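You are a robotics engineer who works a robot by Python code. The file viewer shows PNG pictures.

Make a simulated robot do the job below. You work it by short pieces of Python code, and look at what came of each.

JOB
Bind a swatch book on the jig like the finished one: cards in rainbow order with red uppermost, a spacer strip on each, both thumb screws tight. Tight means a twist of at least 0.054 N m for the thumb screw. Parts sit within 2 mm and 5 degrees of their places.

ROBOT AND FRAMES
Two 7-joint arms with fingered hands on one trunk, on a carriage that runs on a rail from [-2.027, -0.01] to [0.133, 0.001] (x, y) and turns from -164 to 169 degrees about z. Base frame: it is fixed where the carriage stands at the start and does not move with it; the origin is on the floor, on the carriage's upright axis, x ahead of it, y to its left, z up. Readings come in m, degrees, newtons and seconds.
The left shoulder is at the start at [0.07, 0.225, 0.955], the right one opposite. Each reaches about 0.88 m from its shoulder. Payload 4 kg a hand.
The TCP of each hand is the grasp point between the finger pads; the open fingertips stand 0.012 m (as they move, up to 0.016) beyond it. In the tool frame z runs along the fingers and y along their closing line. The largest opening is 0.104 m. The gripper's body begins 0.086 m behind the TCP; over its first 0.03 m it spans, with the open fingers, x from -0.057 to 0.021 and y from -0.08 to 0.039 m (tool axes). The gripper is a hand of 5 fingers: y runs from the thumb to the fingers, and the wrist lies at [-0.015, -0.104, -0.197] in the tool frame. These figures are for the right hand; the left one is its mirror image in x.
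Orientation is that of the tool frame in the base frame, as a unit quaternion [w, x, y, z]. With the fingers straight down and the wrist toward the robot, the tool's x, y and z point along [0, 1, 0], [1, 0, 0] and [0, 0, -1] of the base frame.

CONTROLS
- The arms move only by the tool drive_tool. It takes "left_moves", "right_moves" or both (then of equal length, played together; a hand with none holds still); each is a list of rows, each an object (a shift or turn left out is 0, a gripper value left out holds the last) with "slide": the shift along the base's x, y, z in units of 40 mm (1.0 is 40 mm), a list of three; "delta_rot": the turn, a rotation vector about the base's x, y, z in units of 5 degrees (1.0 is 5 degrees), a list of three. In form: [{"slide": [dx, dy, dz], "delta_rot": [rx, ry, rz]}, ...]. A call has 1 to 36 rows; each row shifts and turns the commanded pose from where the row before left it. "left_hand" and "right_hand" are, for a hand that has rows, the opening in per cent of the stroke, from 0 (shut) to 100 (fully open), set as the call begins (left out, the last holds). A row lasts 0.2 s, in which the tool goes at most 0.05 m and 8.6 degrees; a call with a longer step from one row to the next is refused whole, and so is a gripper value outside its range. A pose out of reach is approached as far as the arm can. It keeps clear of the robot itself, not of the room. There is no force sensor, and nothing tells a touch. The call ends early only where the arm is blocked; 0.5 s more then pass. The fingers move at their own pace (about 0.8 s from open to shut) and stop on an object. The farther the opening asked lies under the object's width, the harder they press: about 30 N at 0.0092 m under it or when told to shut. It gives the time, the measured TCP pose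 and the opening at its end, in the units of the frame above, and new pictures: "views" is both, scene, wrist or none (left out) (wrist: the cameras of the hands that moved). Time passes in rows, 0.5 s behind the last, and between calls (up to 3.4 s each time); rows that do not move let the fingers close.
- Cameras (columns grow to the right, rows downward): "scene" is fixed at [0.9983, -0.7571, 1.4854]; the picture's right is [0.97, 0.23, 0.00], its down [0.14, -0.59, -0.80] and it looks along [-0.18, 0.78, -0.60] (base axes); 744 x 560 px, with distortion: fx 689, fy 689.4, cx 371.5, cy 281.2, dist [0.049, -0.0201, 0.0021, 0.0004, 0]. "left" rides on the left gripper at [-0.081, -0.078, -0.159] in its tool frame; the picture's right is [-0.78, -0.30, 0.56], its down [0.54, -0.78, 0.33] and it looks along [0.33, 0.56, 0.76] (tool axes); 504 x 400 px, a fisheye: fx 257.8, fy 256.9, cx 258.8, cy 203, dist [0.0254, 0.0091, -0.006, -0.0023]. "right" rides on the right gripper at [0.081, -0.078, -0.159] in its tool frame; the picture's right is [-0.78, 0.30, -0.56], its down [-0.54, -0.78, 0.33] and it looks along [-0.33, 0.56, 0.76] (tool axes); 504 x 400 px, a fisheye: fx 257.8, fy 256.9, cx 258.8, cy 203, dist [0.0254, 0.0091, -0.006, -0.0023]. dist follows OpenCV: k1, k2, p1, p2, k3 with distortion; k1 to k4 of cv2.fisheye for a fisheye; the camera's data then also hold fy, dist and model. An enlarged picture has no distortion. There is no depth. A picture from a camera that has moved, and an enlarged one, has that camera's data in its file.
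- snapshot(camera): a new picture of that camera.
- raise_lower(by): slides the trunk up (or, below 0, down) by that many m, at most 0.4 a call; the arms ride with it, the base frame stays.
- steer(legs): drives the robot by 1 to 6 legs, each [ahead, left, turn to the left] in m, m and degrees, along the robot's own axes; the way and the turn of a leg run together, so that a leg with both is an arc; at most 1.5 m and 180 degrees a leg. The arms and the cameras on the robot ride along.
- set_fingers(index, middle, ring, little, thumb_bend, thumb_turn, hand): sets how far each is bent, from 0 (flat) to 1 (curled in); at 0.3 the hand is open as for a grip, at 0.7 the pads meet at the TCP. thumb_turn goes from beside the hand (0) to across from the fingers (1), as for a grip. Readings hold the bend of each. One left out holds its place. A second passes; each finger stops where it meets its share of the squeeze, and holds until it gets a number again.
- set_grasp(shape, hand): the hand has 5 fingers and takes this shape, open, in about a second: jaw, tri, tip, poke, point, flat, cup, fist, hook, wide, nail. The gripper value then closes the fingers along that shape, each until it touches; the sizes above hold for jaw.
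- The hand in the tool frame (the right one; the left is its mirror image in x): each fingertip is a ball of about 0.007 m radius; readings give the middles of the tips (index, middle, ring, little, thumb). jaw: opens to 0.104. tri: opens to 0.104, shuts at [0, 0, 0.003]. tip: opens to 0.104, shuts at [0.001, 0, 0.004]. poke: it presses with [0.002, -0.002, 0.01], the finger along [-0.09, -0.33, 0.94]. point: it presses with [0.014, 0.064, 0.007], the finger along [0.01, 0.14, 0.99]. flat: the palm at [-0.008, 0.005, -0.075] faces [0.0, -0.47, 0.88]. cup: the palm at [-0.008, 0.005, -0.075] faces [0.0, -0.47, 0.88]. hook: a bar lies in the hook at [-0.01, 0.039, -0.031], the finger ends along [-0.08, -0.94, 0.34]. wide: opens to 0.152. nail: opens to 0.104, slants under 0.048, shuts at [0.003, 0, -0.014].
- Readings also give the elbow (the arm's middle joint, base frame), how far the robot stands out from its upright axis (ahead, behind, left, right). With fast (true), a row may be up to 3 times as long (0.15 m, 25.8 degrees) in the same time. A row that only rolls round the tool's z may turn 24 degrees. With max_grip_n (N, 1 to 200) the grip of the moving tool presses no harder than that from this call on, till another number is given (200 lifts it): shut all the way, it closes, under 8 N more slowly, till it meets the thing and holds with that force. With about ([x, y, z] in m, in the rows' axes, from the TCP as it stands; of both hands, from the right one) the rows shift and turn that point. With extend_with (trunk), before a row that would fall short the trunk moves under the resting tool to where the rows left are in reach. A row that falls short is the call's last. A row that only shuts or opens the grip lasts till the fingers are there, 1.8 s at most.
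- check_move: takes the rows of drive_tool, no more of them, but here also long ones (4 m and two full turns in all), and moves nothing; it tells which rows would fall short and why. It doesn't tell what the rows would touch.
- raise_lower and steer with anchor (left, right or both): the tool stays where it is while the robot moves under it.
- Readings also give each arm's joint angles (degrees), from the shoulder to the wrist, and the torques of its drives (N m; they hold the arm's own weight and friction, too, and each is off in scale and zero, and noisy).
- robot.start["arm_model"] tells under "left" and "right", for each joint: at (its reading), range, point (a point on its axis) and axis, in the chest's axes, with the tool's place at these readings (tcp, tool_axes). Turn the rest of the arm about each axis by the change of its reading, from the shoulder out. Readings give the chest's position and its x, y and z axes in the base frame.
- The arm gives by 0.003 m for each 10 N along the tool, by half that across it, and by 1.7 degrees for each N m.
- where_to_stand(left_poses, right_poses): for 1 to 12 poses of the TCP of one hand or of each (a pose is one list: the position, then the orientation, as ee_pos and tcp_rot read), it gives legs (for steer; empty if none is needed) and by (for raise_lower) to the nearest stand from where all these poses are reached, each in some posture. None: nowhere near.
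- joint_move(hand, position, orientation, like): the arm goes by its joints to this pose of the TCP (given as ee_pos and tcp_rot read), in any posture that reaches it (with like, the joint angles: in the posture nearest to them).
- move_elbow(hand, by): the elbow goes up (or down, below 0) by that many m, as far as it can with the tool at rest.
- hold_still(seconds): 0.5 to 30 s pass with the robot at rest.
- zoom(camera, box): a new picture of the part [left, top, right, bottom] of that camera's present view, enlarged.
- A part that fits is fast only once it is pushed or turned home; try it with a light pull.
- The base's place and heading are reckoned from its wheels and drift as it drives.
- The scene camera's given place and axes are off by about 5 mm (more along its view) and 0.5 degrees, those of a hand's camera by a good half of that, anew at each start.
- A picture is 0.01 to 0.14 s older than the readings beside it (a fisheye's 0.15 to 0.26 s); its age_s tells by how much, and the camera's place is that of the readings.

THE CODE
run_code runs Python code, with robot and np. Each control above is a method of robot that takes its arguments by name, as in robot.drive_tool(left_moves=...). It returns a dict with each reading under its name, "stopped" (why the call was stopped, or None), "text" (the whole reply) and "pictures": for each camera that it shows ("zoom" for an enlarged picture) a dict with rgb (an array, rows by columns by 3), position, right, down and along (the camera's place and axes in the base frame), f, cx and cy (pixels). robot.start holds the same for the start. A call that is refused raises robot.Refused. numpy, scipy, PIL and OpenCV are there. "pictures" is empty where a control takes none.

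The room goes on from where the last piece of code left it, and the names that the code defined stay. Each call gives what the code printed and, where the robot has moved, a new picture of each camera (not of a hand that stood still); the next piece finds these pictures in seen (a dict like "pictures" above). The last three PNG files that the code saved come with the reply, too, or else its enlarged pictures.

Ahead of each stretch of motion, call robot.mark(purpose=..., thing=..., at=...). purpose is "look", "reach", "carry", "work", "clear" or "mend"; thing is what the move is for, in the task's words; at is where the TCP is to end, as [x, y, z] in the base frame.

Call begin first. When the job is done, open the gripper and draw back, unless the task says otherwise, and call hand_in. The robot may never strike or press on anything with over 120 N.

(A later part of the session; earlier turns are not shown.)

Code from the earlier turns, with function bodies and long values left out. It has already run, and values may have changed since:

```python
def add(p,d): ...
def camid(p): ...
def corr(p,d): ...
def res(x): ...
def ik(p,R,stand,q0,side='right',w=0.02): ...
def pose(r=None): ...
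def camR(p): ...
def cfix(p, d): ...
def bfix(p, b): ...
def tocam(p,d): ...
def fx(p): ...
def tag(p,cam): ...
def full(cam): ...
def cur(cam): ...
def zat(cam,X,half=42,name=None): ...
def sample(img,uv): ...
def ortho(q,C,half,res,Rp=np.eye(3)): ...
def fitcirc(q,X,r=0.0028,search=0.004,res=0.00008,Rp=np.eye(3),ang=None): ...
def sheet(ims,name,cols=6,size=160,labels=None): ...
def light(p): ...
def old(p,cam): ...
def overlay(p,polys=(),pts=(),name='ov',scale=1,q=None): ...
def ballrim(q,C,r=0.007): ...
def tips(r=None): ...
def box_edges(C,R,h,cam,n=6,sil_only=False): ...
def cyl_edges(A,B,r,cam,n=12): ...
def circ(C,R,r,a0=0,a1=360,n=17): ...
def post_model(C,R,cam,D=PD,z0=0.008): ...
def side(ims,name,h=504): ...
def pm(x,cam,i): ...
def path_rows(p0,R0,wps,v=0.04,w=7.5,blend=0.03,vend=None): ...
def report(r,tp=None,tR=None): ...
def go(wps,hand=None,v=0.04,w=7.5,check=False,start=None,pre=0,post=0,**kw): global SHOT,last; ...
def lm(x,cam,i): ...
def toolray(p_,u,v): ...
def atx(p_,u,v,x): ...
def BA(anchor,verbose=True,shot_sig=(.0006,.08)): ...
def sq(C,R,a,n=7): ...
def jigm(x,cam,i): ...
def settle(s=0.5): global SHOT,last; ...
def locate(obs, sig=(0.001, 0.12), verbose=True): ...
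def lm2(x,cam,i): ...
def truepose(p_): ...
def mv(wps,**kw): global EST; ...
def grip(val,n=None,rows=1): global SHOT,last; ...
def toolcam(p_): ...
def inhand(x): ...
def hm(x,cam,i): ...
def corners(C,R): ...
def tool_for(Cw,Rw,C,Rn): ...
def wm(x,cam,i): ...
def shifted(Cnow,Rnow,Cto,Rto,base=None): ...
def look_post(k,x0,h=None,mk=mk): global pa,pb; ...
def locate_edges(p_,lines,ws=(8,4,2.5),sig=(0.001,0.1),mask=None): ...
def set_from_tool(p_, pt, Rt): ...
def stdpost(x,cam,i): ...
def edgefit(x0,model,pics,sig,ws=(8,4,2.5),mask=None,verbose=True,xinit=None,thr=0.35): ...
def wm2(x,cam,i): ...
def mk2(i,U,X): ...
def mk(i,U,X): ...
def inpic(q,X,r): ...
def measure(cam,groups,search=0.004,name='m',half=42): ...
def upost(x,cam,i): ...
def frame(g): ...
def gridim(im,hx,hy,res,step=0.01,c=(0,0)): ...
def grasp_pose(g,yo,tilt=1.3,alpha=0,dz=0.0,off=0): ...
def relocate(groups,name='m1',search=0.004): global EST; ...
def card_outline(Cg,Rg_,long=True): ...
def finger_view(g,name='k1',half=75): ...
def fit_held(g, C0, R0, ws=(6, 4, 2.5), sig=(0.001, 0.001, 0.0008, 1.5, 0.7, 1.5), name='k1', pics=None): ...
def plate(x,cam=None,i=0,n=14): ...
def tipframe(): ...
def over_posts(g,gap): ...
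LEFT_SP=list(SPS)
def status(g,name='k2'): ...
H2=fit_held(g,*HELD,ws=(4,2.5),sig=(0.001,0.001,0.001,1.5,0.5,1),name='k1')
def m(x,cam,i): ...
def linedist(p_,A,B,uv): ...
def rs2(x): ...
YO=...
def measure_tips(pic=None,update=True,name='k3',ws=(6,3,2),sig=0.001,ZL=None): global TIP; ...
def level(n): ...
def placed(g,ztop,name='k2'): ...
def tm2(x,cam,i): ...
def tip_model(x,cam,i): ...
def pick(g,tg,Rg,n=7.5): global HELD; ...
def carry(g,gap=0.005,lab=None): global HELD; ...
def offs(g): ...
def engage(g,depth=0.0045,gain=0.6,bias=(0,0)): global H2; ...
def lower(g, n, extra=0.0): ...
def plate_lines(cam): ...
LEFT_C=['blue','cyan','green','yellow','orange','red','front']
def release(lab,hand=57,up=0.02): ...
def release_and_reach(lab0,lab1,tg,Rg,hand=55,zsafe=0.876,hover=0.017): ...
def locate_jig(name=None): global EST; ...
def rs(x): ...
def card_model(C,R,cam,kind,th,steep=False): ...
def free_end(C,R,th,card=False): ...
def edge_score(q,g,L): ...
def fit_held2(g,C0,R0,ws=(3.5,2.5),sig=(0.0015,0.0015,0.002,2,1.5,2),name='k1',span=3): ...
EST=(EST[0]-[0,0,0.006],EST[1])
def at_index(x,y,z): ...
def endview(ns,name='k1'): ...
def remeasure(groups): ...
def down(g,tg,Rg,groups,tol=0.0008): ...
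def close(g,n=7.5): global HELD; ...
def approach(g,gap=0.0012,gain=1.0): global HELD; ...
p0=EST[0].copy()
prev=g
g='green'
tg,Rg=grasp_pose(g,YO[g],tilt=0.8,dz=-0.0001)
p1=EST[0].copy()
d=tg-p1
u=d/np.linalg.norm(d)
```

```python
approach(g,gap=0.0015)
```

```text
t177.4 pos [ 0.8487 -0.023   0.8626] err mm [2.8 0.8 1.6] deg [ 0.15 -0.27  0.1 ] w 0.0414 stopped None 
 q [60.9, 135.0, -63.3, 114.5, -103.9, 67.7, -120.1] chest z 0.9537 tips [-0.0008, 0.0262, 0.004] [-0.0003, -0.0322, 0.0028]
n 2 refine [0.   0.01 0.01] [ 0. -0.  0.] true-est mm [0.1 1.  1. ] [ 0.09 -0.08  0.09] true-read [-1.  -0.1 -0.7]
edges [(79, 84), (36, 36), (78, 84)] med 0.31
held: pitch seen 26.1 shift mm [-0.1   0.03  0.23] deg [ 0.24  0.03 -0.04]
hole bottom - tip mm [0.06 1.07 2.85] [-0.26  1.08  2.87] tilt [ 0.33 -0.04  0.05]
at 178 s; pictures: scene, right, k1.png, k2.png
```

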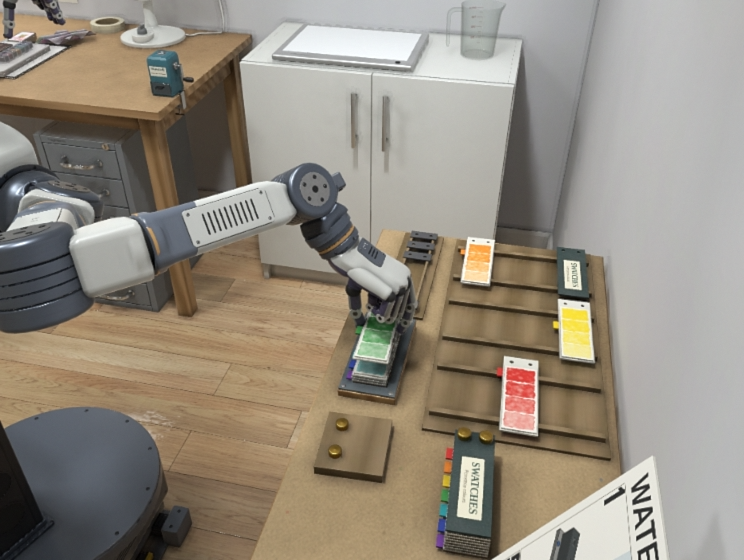

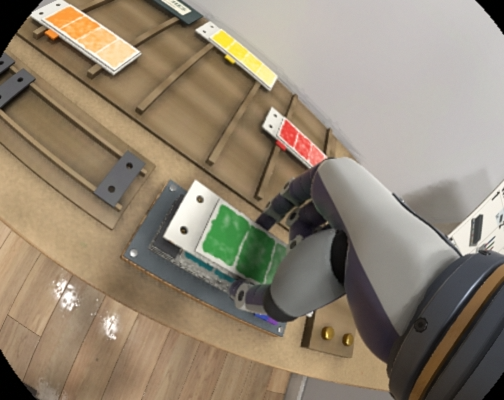

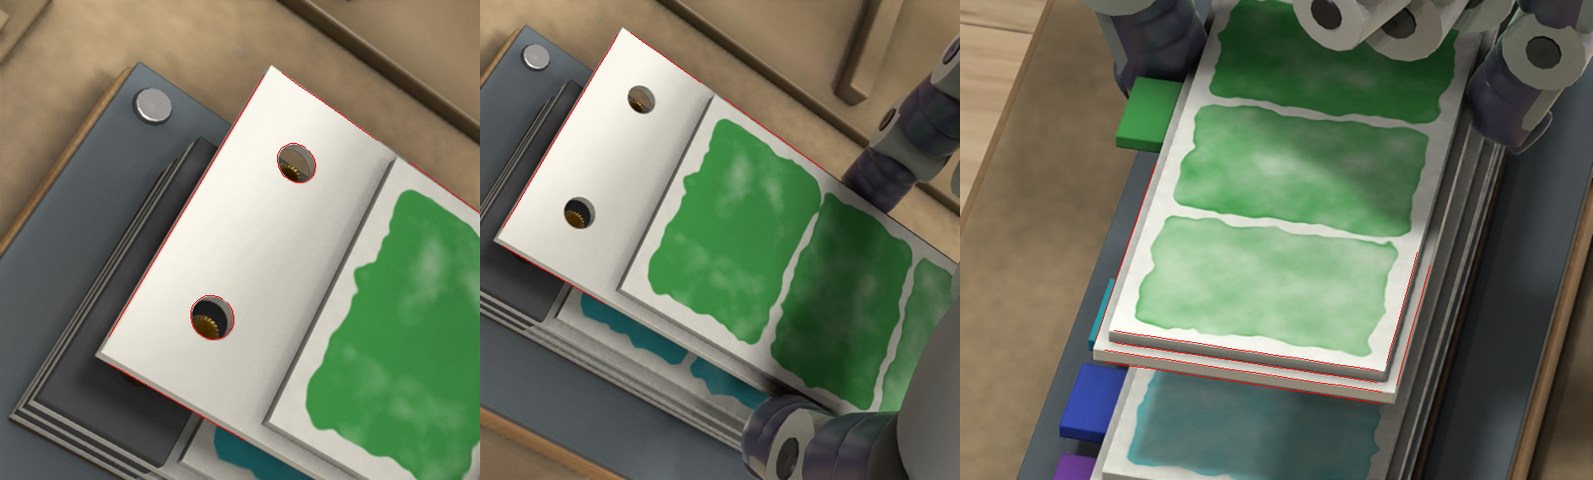

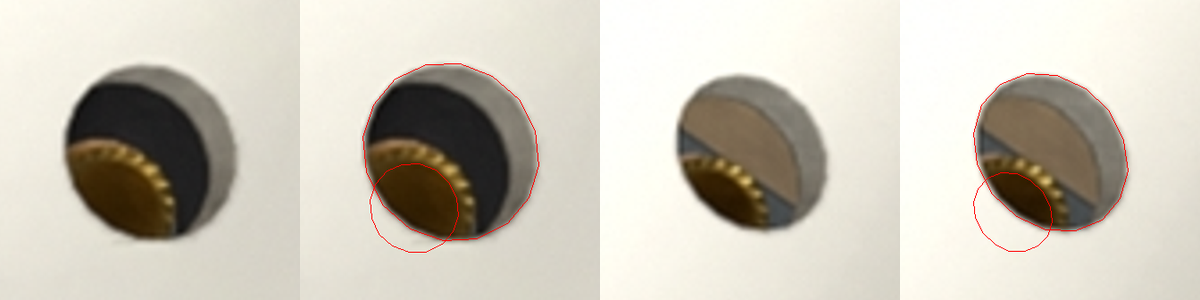

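```python
approach(g,gap=0.0009,gain=0.7)
```

```text
t178.4 pos [ 0.8479 -0.0236  0.8608] err mm [ 1.9 -0.1  0.4] deg [-0.1   0.08 -0.04] w 0.0414 stopped None 
 q [60.5, 134.8, -63.2, 114.3, -103.8, 68.0, -120.3] chest z 0.9538 tips [-0.0008, 0.0262, 0.004] [-0.0003, -0.0322, 0.0028]
n 2 refine [ 0.01 -0.04  0.04] [-0. -0.  0.] true-est mm [ 0.1 -0.4  0.4] [-0.18  0.34  0.1 ] true-read [-1.9 -0.3 -0. ]
edges [(75, 84), (36, 36), (81, 84)] med 0.45
held: pitch seen 26.07 shift mm [0.   0.01 0.04] deg [-0.08  0.05 -0.02]
hole bottom - tip mm [ 0.09 -0.12  1.23] [-0.23 -0.1   1.05] tilt [-0.26  0.38  0.08]
at 179 s; pictures: scene, k1.png, k2.png
```

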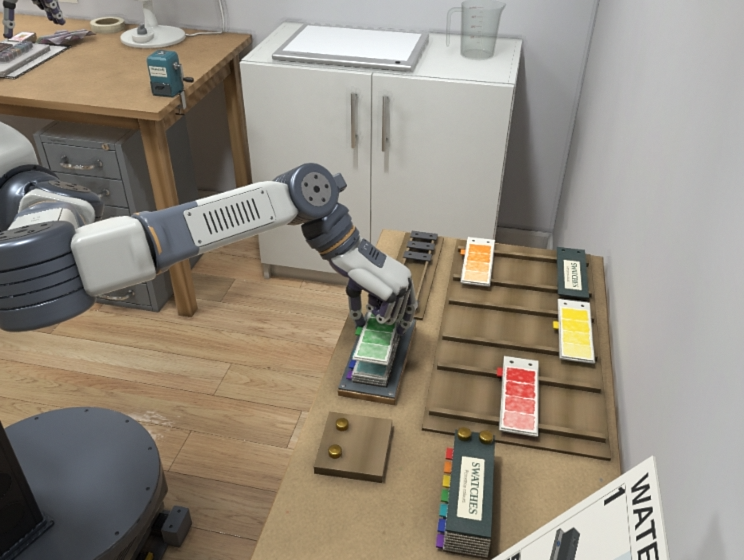

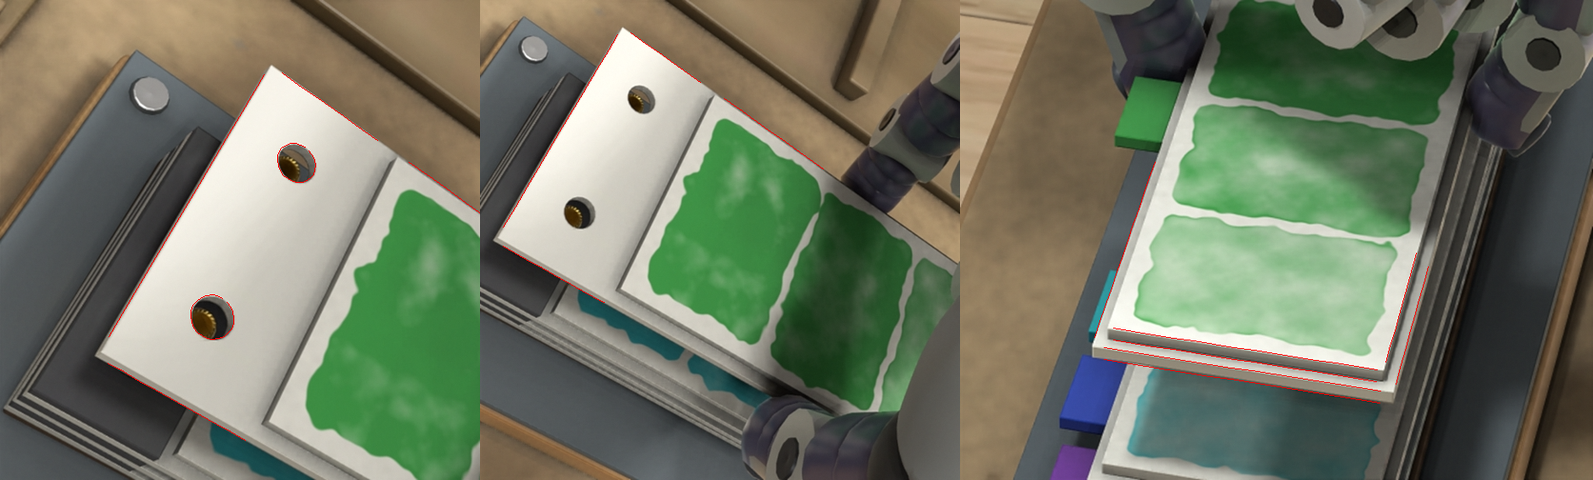

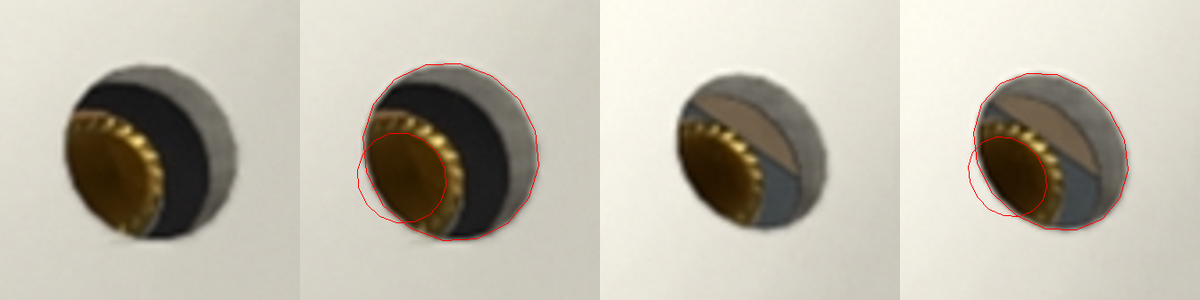

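```python
engage(g,depth=0.0045,gain=0.5)
```

```text
t180.2 pos [ 0.8468 -0.0217  0.854 ] err mm [ 0.7  2.2 -1.1] deg [-0.09 -0.1  -0.14] w 0.0414 stopped None 
 q [60.5, 134.5, -64.2, 114.7, -104.6, 67.4, -119.5] chest z 0.9537 tips [-0.0008, 0.0262, 0.004] [-0.0003, -0.0322, 0.0028]
n 2 refine [ 0.03 -0.03  0.01] [-0.   -0.   -0.05] true-est mm [-0.1  0.7 -1.2] [-0.05  0.05  0.01] true-read [-0.9 -1.4 -0.3]
edges [(79, 84), (36, 36), (83, 84)] med 0.38
held: pitch seen 26.37 shift mm [-0.06 -0.11  1.39] deg [ 1.27  0.07 -0.05]
hole bottom - tip mm [-0.03  0.62 -5.61] [-0.36  0.65 -5.81] tilt [-0.32  0.43  0.09]
at 181 s; pictures: scene, right, k1.png, k2.png
```

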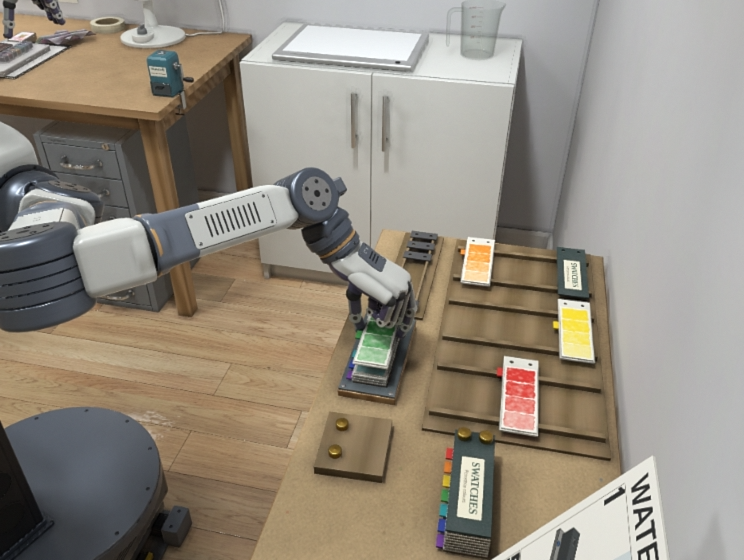

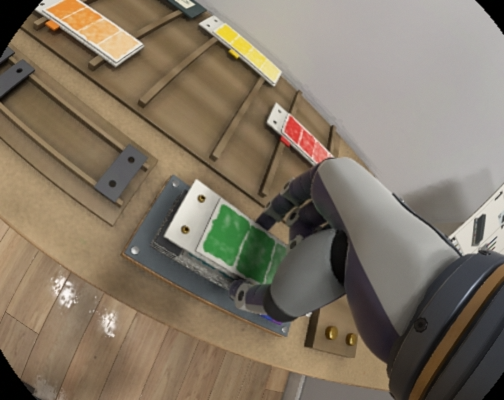

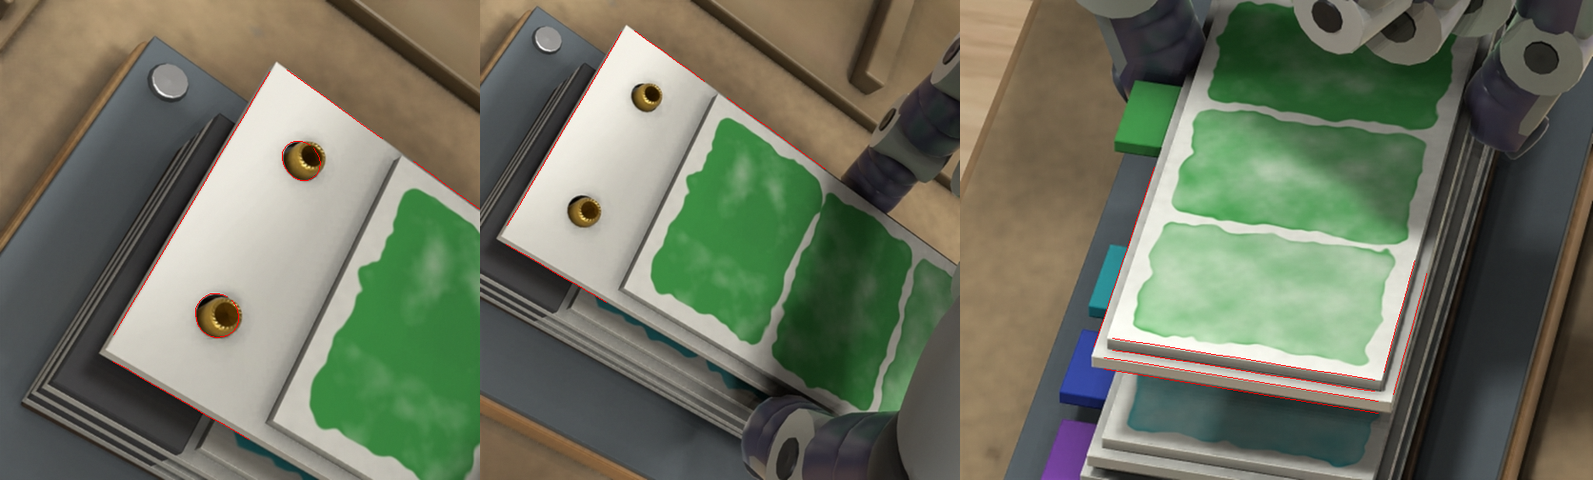

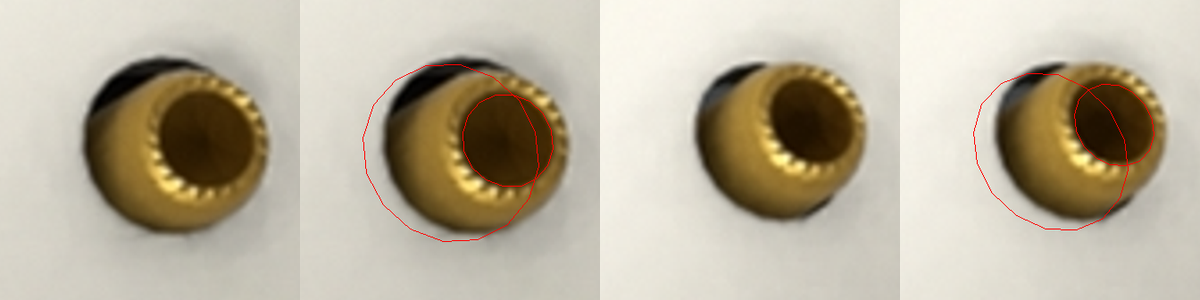

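```python
HELD=H2; lower(g,6,extra=0.0005)
prev=g; g='sp5'; LEFT_SP.remove(g)
tg,Rg=grasp_pose(g,-0.004,alpha=6,tilt=0.5,dz=0.0002)
release_and_reach('green card','spacer strip',tg,Rg,hand=56,zsafe=0.878)
relocate(['sp5','sp6','sp7','orange'],name=None); finger_view(g)
placed(prev,level(7),name='k2'); measure_tips()
```

```text
release height 3.0
t181.9 pos [ 0.848  -0.0247  0.8402] err mm [ 1.9 -0.8  1.1] deg [-0.03 -0.31 -0.31] w 0.0414 stopped None 
 q [60.7, 134.4, -66.7, 115.3, -106.3, 65.6, -118.2] chest z 0.9537 tips [-0.0008, 0.0262, 0.004] [-0.0003, -0.0322, 0.0028]
t184.0 pos [ 0.8463 -0.0234  0.8669] err mm [0.2 0.5 0.9] deg [-0.03 -0.15 -0.31] w 0.0594 stopped None 
 q [60.6, 134.7, -62.1, 113.9, -103.1, 69.0, -121.0] chest z 0.9539 tips [0.001, 0.0362, 0.0039] [-0.0003, -0.0376, 0.0036]
t186.6 pos [0.8563 0.2216 0.8366] err mm [-0.   0.3  0.8] deg [-0.16 -0.14 -0.06] w 0.0594 stopped None 
 q [40.4, 95.4, -30.5, 103.6, -119.9, 87.3, -98.3] chest z 0.9521 tips [0.001, 0.0362, 0.0039] [-0.0003, -0.0376, 0.0036]
shot corr world mm [-0.24 -2.27 -0.09] deg [ 0.04  0.04 -0.  ] rms 0.91
n 8 true-est mm [-0.7  0.   1.7] [-0.    0.17 -0.01] true-read [-0.8 -0.2  1. ]
edges [(45, 45), (33, 34)] med 0.25
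placed green shift mm [ 0.63 -0.97  0.  ] yaw 0.56 centre shift [ 1.22 -0.97]
tips vs pockets mm [array([0.05, 0.19]), array([0.27, 0.25])] moved [array([ 0.12, -0.14]), array([ 0.02, -0.39])]
at 187 s; pictures: scene, right, k1.png, k2.png, k3.png
```

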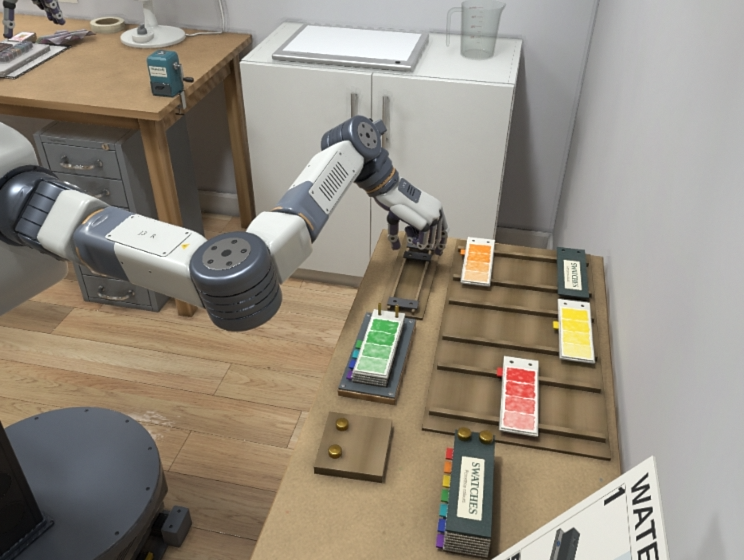

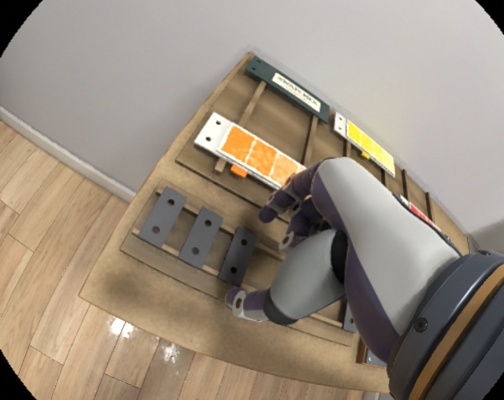

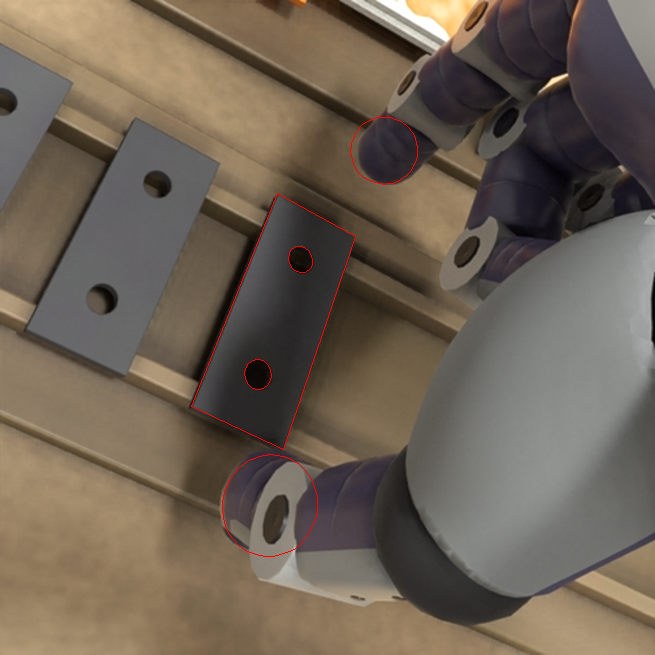

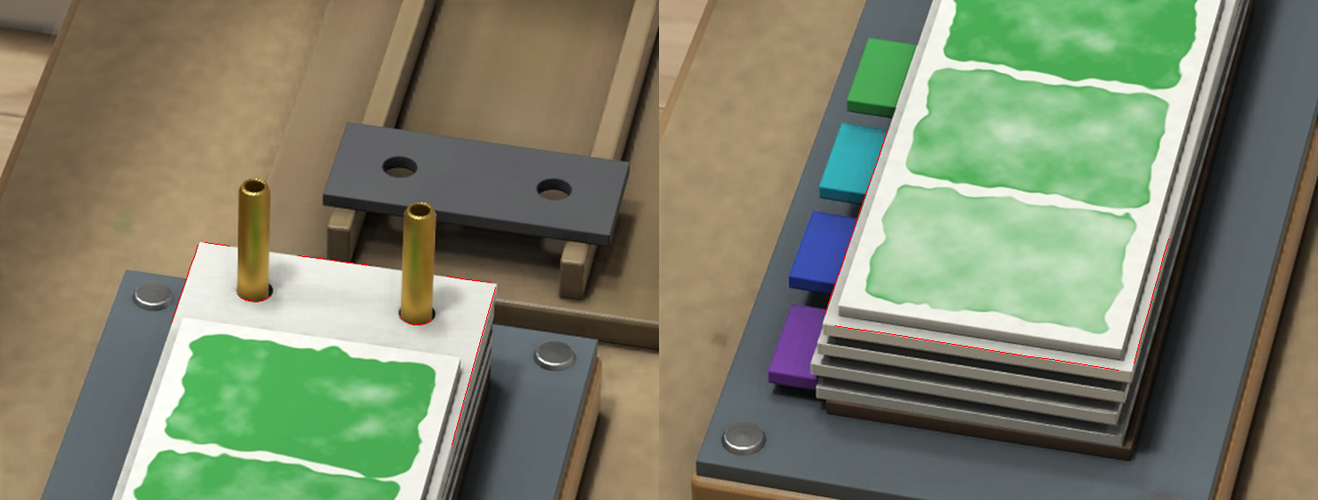

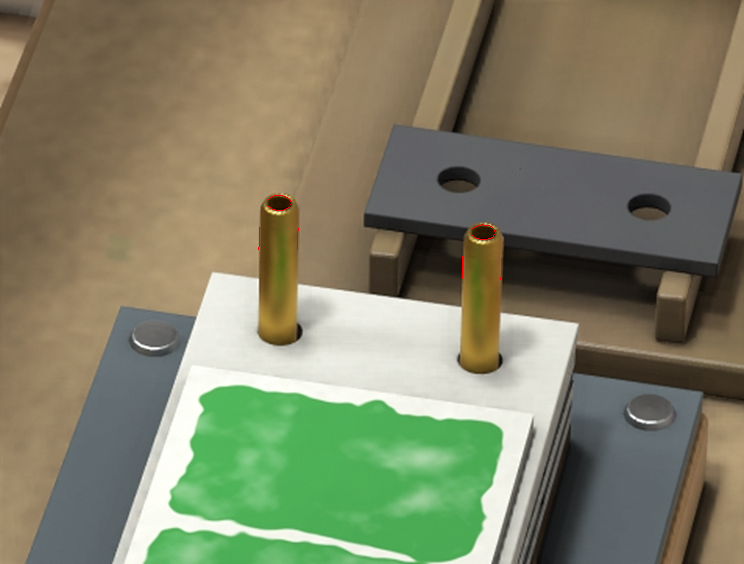

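```python
down(g,tg,Rg,['sp5','sp6','sp7','orange'],tol=0.0006); finger_view(g)
```

```text
t188.3 pos [0.8574 0.2214 0.8182] err mm [ 1.1  0.1 -0.6] deg [ 0.   -0.62 -0.25] w 0.0594 stopped None 
 q [38.9, 96.9, -33.5, 104.6, -120.4, 83.4, -95.6] chest z 0.9521 tips [0.001, 0.0362, 0.0039] [-0.0003, -0.0376, 0.0036]
shot corr world mm [-0.5  -1.22 -0.88] deg [ 0.07  0.08 -0.02] rms 0.82
n 8 true-est mm [ 0.  -0.9 -0.4] [ 0.03 -0.41 -0.05] true-read [-1.  -1.  -0.1]
balls in part frame mm [array([36. , -4.9, -0.2]), array([-36. ,  -4.8,  -0.3])]
at 189 s; pictures: scene, right, k1.png
```

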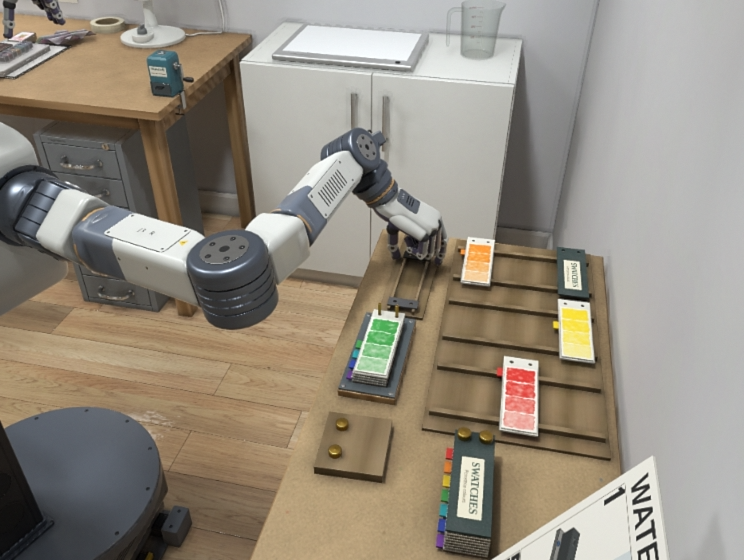

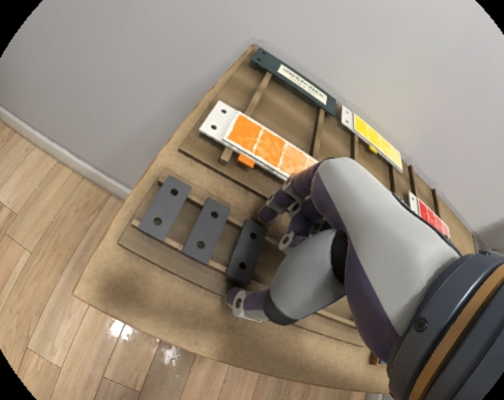

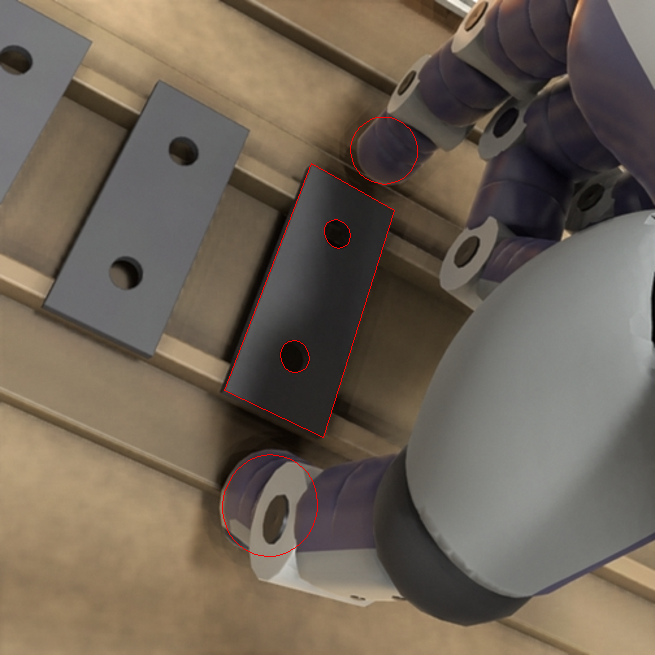

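```python
close(g); carry(g,gap=0.0055,lab='spacer strip')
```

```text
t190.3 pos [0.8573 0.2215 0.8185] err mm [1.  1.  0.1] deg [-0.03 -0.21 -0.2 ] w 0.0433 stopped None 
 q [39.0, 96.9, -33.5, 104.6, -120.4, 83.4, -95.6] chest z 0.9521 tips [-0.0004, 0.0276, 0.0043] [-0.0004, -0.0313, 0.0024]
t192.9 pos [0.8458 0.0268 0.8664] err mm [1.1 1.  1.1] deg [ 0.13 -0.24 -0.11] w 0.0433 stopped None 
 q [60.9, 132.5, -61.7, 115.2, -102.1, 63.6, -112.3] chest z 0.9543 tips [-0.0004, 0.0276, 0.0043] [-0.0004, -0.0313, 0.0024]
n 2 refine [ 0.09  0.01 -0.23] [ 0.   -0.   -0.01] true-est mm [-0.2  0.5  1.1] [ 0.06 -0.08 -0.04] true-read [-1.3 -0.7 -0.2]
edges [(70, 70), (28, 38)] med 0.26
held: pitch seen 25.95 shift mm [-0.78  0.28  0.71] deg [ 0.72  0.19 -0.05]
hole bottom - tip mm [-0.86  0.83  7.38] [-1.08  0.79  7.33] tilt [ 0.78  0.12 -0.09]
at 193 s; pictures: scene, right, k1.png, k2.png
```

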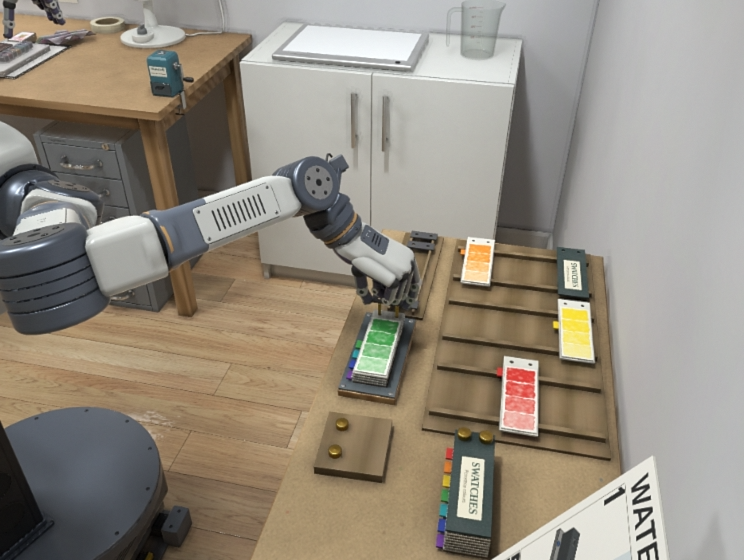

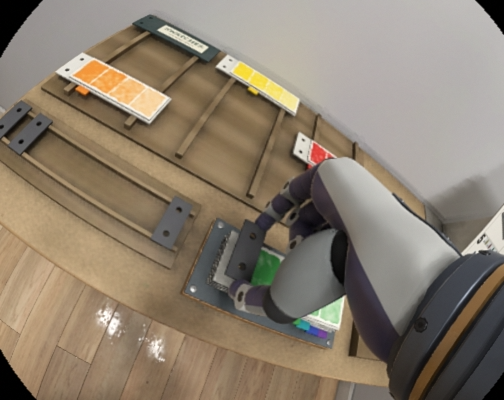

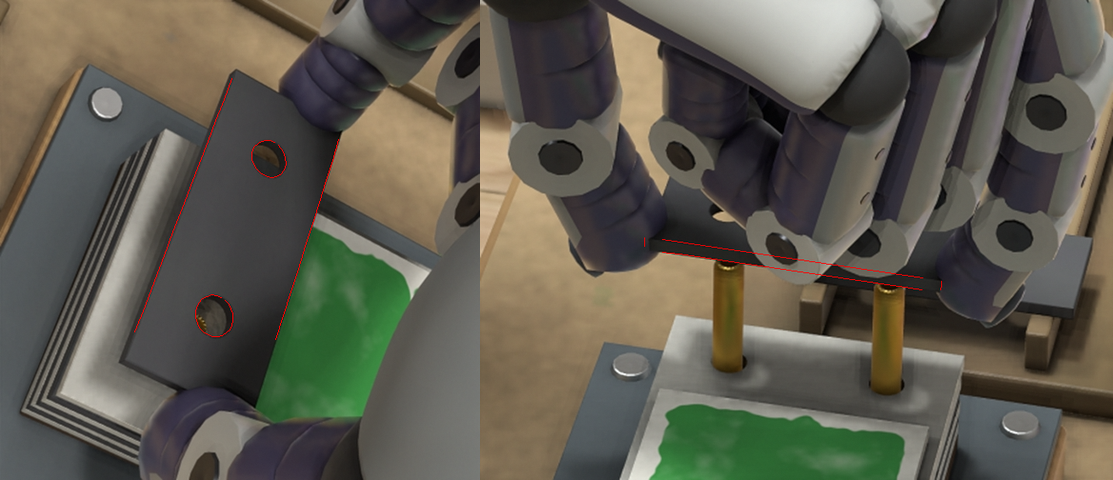

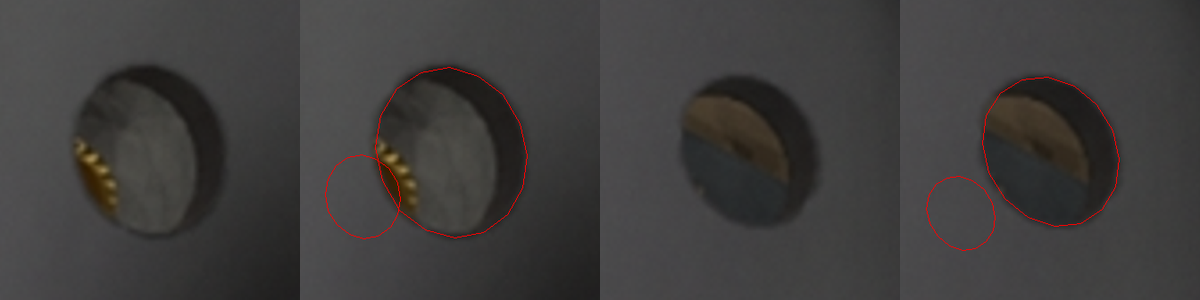

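```python
approach(g,gain=0.9)
```

```text
t194.6 pos [0.8452 0.0255 0.8589] err mm [-0.2 -0.1 -1.4] deg [ 0.28 -0.12 -0.33] w 0.0433 stopped None 
 q [60.6, 132.2, -62.7, 115.3, -103.2, 63.0, -111.7] chest z 0.9543 tips [-0.0004, 0.0276, 0.0043] [-0.0004, -0.0313, 0.0024]
n 2 refine [-0.06  0.1   0.08] [0.01 0.   0.02] true-est mm [ 0.8 -0.2 -1.1] [ 0.29 -0.03 -0.1 ] true-read [ 1.1 -0.1  0.3]
edges [(70, 70), (27, 38)] med 0.22
held: pitch seen 26.0 shift mm [0.08 0.04 0.03] deg [ 0.82  0.12 -0.04]
hole bottom - tip mm [0.87 0.05 0.24] [ 0.65 -0.03  0.19] tilt [ 1.1   0.1  -0.14]
at 195 s; pictures: scene, right, k1.png, k2.png
```

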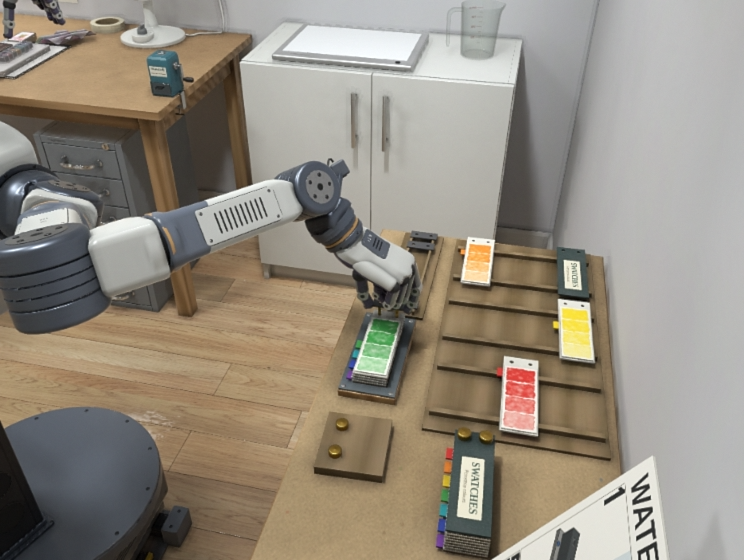

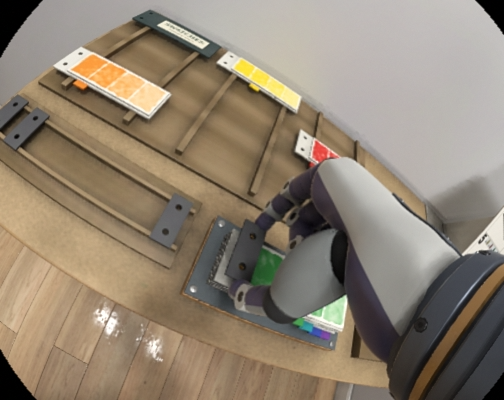

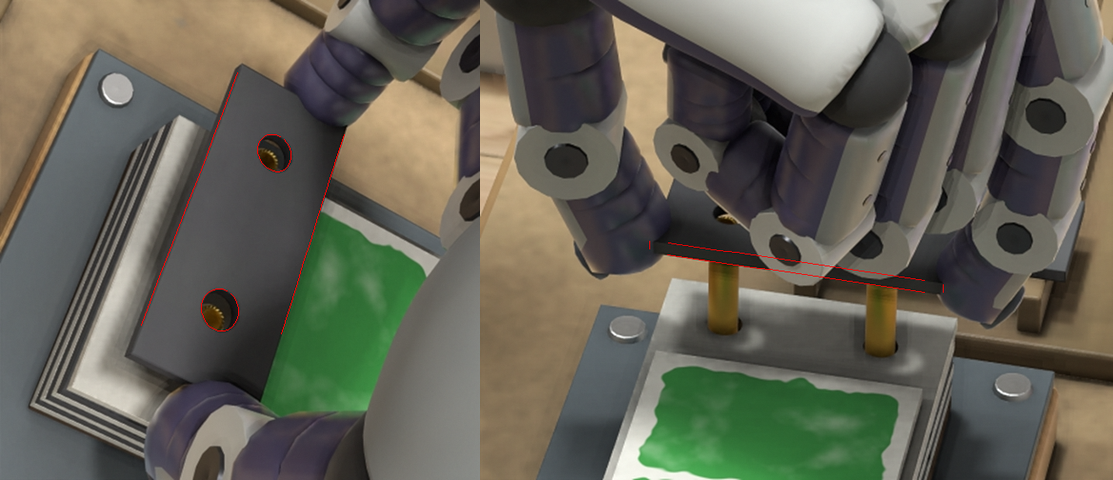

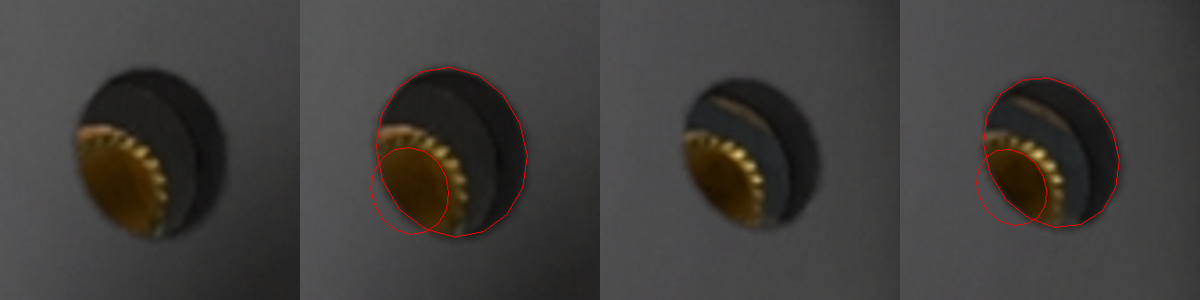

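```python
engage(g,depth=0.0045,gain=0.85)
```

```text
t196.4 pos [0.8473 0.0258 0.8551] err mm [1.8 0.4 0.5] deg [-0.   -0.09 -0.23] w 0.0433 stopped None 
 q [60.7, 132.2, -63.4, 115.6, -103.8, 62.5, -111.2] chest z 0.9542 tips [-0.0004, 0.0276, 0.0043] [-0.0004, -0.0313, 0.0024]
n 2 refine [-0.06  0.07  0.11] [ 0.   -0.    0.04] true-est mm [0.2 0.  0.5] [-0.12  0.03 -0.05] true-read [-1.5 -0.3 -0. ]
edges [(69, 70), (29, 38)] med 0.25
held: pitch seen 26.02 shift mm [-0.08 -0.03 -0.03] deg [-0.34 -0.12  0.02]
hole bottom - tip mm [ 0.4   0.08 -3.96] [ 0.18 -0.01 -4.02] tilt [ 0.98  0.13 -0.18]
at 197 s; pictures: scene, right, k1.png, k2.png
```

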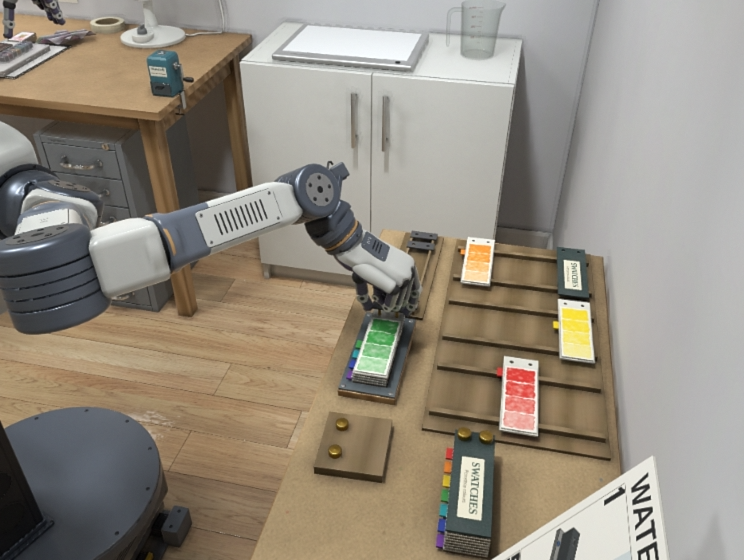

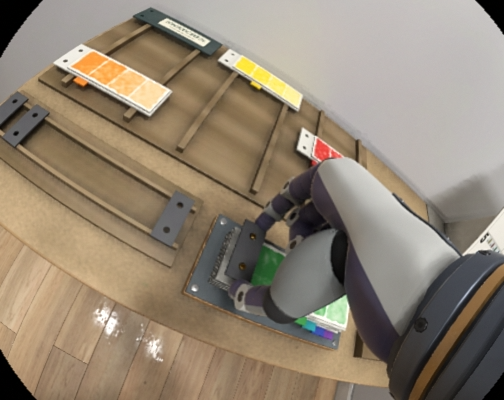

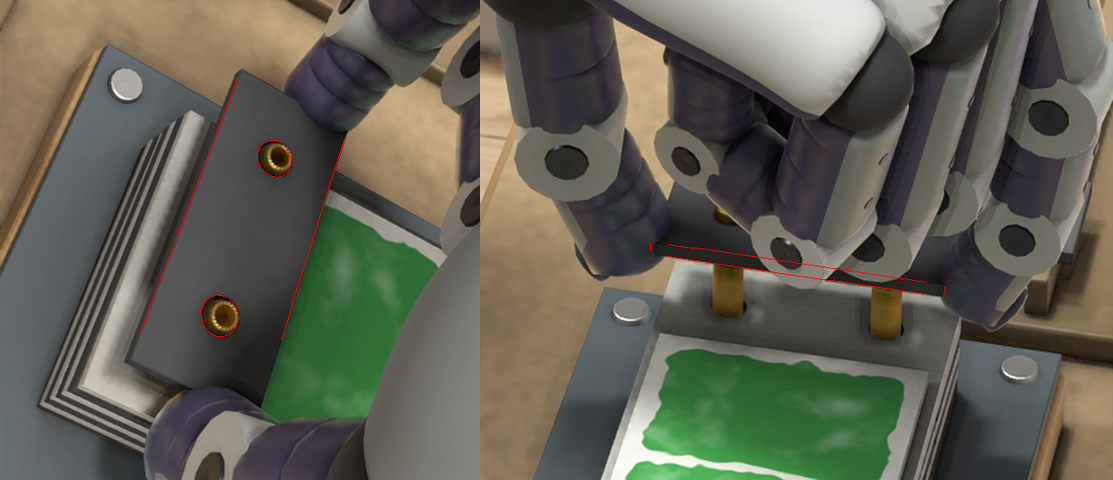

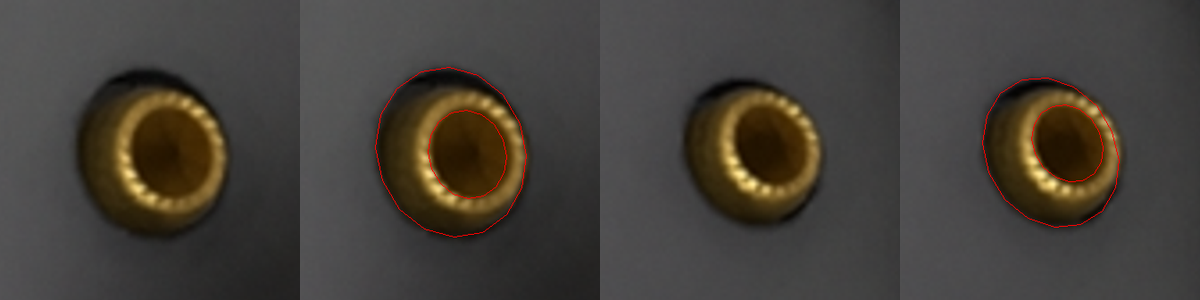

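```python
HELD=H2
remeasure(['yellow','orange','front','red'])
for tilt,alpha in((0.8,0),(1.5,0),(2,0),(2.5,0),(2,5),(3,0)):
    tg,Rg=grasp_pose('yellow',YO['yellow'],tilt=tilt,alpha=alpha,dz=-0.0001)
    print(tilt,alpha); 
    r=mv([(EST[0]+[0,0,0.025],None),(np.r_[tg[:2]-[0.02,0],0.874],Rg),(tg+[0,0,0.025],Rg,0.02),(tg,Rg,0.008)],check=True)
```

```text
0.8 0
14 every row is in reach
right fingertips at the last pose, as now bent (base frame): [[1.149, 0.074, 0.815], [1.12, 0.066, 0.878], [1.117, 0.048, 0.884], [1.116, 0.037, 0.889], [1.091, 0.073, 0.816]]
1.5 0
14 every row is in reach
right fingertips at the last pose, as now bent (base frame): [[1.149, 0.074, 0.816], [1.119, 0.066, 0.878], [1.116, 0.048, 0.884], [1.115, 0.037, 0.889], [1.091, 0.073, 0.815]]
2 0
14 every row is in reach
right fingertips at the last pose, as now bent (base frame): [[1.149, 0.074, 0.816], [1.118, 0.066, 0.878], [1.116, 0.048, 0.884], [1.115, 0.037, 0.889], [1.091, 0.073, 0.815]]
2.5 0
14 every row is in reach
right fingertips at the last pose, as now bent (base frame): [[1.149, 0.074, 0.816], [1.118, 0.066, 0.878], [1.115, 0.048, 0.884], [1.114, 0.037, 0.889], [1.091, 0.073, 0.815]]
2 5
14 every row is in reach
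right fingertips at the last pose, as now bent (base frame): [[1.149, 0.075, 0.816], [1.119, 0.061, 0.877], [1.116, 0.042, 0.881], [1.115, 0.031, 0.885], [1.091, 0.073, 0.815]]
3 0
14 every row is in reach
right fingertips at the last pose, as now bent (base frame): [[1.149, 0.074, 0.816], [1.117, 0.066, 0.878], [1.115, 0.048, 0.884], [1.114, 0.037, 0.889], [1.092, 0.073, 0.814]]
at 197 s; pictures: scene, 1100_zoom.png, 1101_zoom.png, 1102_zoom.png
```

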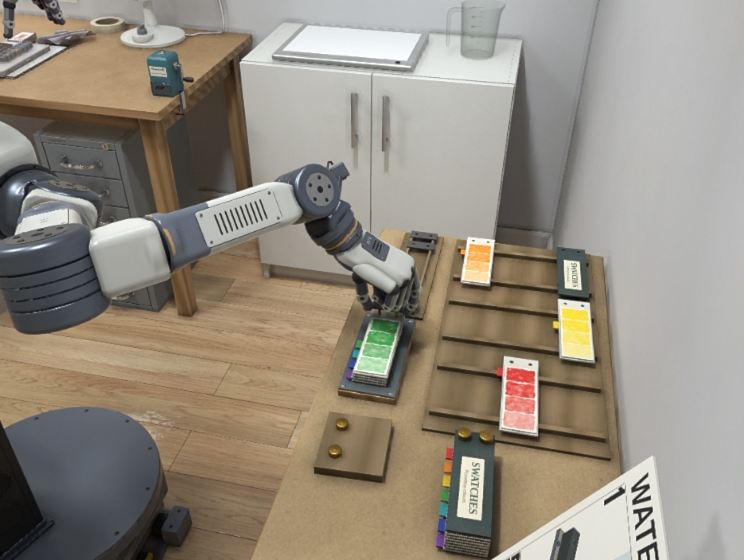

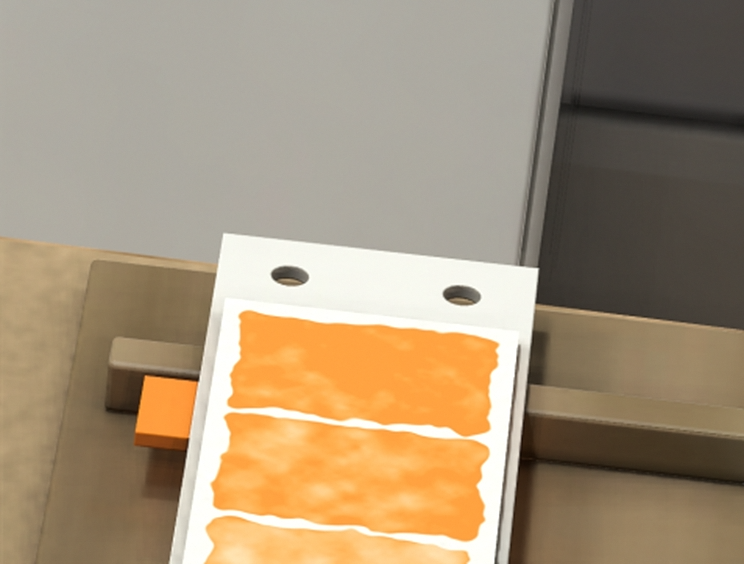

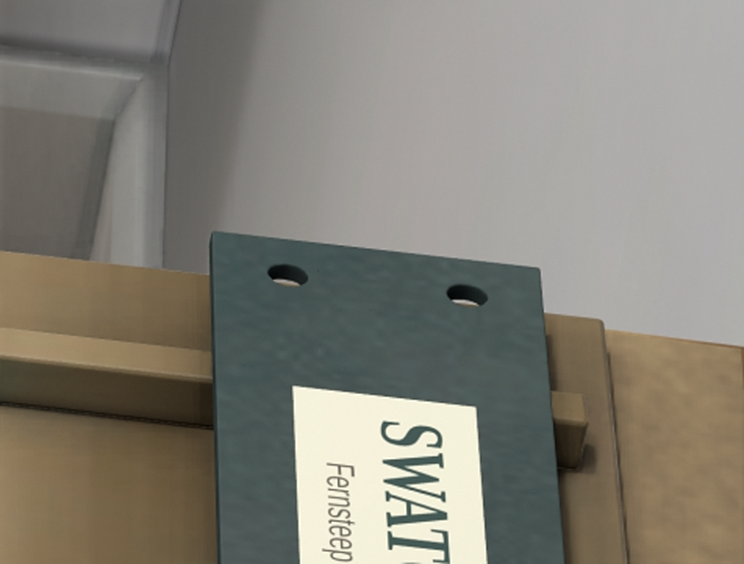

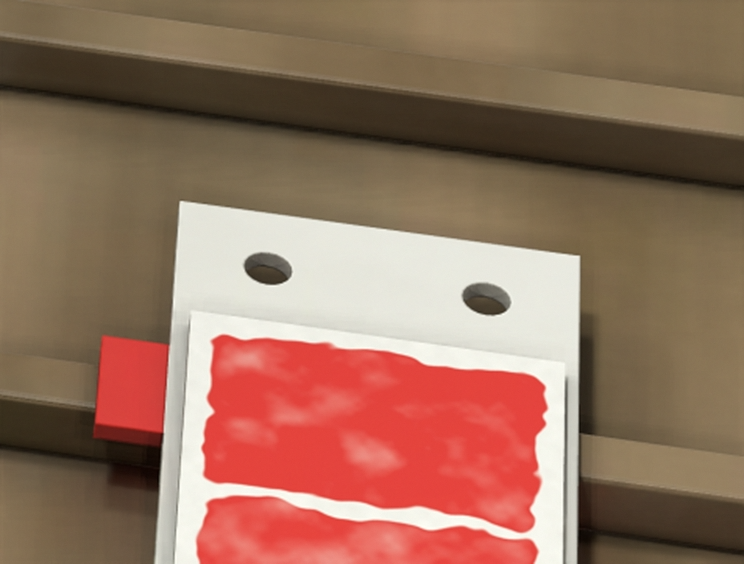

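```python
lower(g,7)
prev=g; g='yellow'; LEFT_C.remove(g)
tg,Rg=grasp_pose(g,YO[g],tilt=1.5,dz=0.0)
release_and_reach('spacer strip','yellow card',tg,Rg,hand=56,zsafe=0.878)
relocate(['yellow','front','orange','red','sp6','sp7'],name=None); finger_view(g)
placed(prev,level(8),name='k2'); measure_tips(update=False)
```

```text
release height 2.5
t198.0 pos [0.8461 0.025  0.8403] err mm [ 0.7 -0.3 -1.6] deg [ 0.12 -0.12 -0.19] w 0.0432 stopped None 
 q [60.8, 132.0, -65.7, 116.3, -105.6, 60.8, -109.7] chest z 0.9543 tips [-0.0004, 0.0276, 0.0043] [-0.0004, -0.0313, 0.0024]
t200.1 pos [0.8469 0.0258 0.8649] err mm [ 1.5  0.5 -1.1] deg [ 0.12 -0.12 -0.02] w 0.0579 stopped None 
 q [61.1, 132.1, -62.0, 115.1, -102.9, 63.9, -112.2] chest z 0.9558 tips [-0.0003, 0.0354, 0.0044] [0.0006, -0.0369, 0.0029]
t203.1 pos [1.1223 0.072  0.8365] err mm [ 1.2 -1.4 -0.2] deg [-0.19  0.04 -0.  ] w 0.058 stopped None 
 q [86.7, 70.0, -29.8, 19.2, -152.4, 67.0, -170.1] chest z 0.9538 tips [-0.0003, 0.0354, 0.0044] [0.0006, -0.0369, 0.0029]
shot corr world mm [-0.37 -2.08  0.08] deg [-0.08  0.01 -0.02] rms 0.64
n 2 true-est mm [ 0.5 -1.5 -0.2] [-0.26  0.23  0.01] true-read [-0.8  0.   0.2]
edges [(52, 57)] med 0.23
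placed sp5 shift mm [ 0.53 -1.06 -0.05] yaw -0.43 centre shift [ 0.53 -1.06]
tips vs pockets mm [array([0.1 , 0.28]), array([0.27, 0.33])] moved [array([0.04, 0.09]), array([-0.  ,  0.09])]
at 204 s; pictures: scene, right, k1.png, k2.png, k3.png
```

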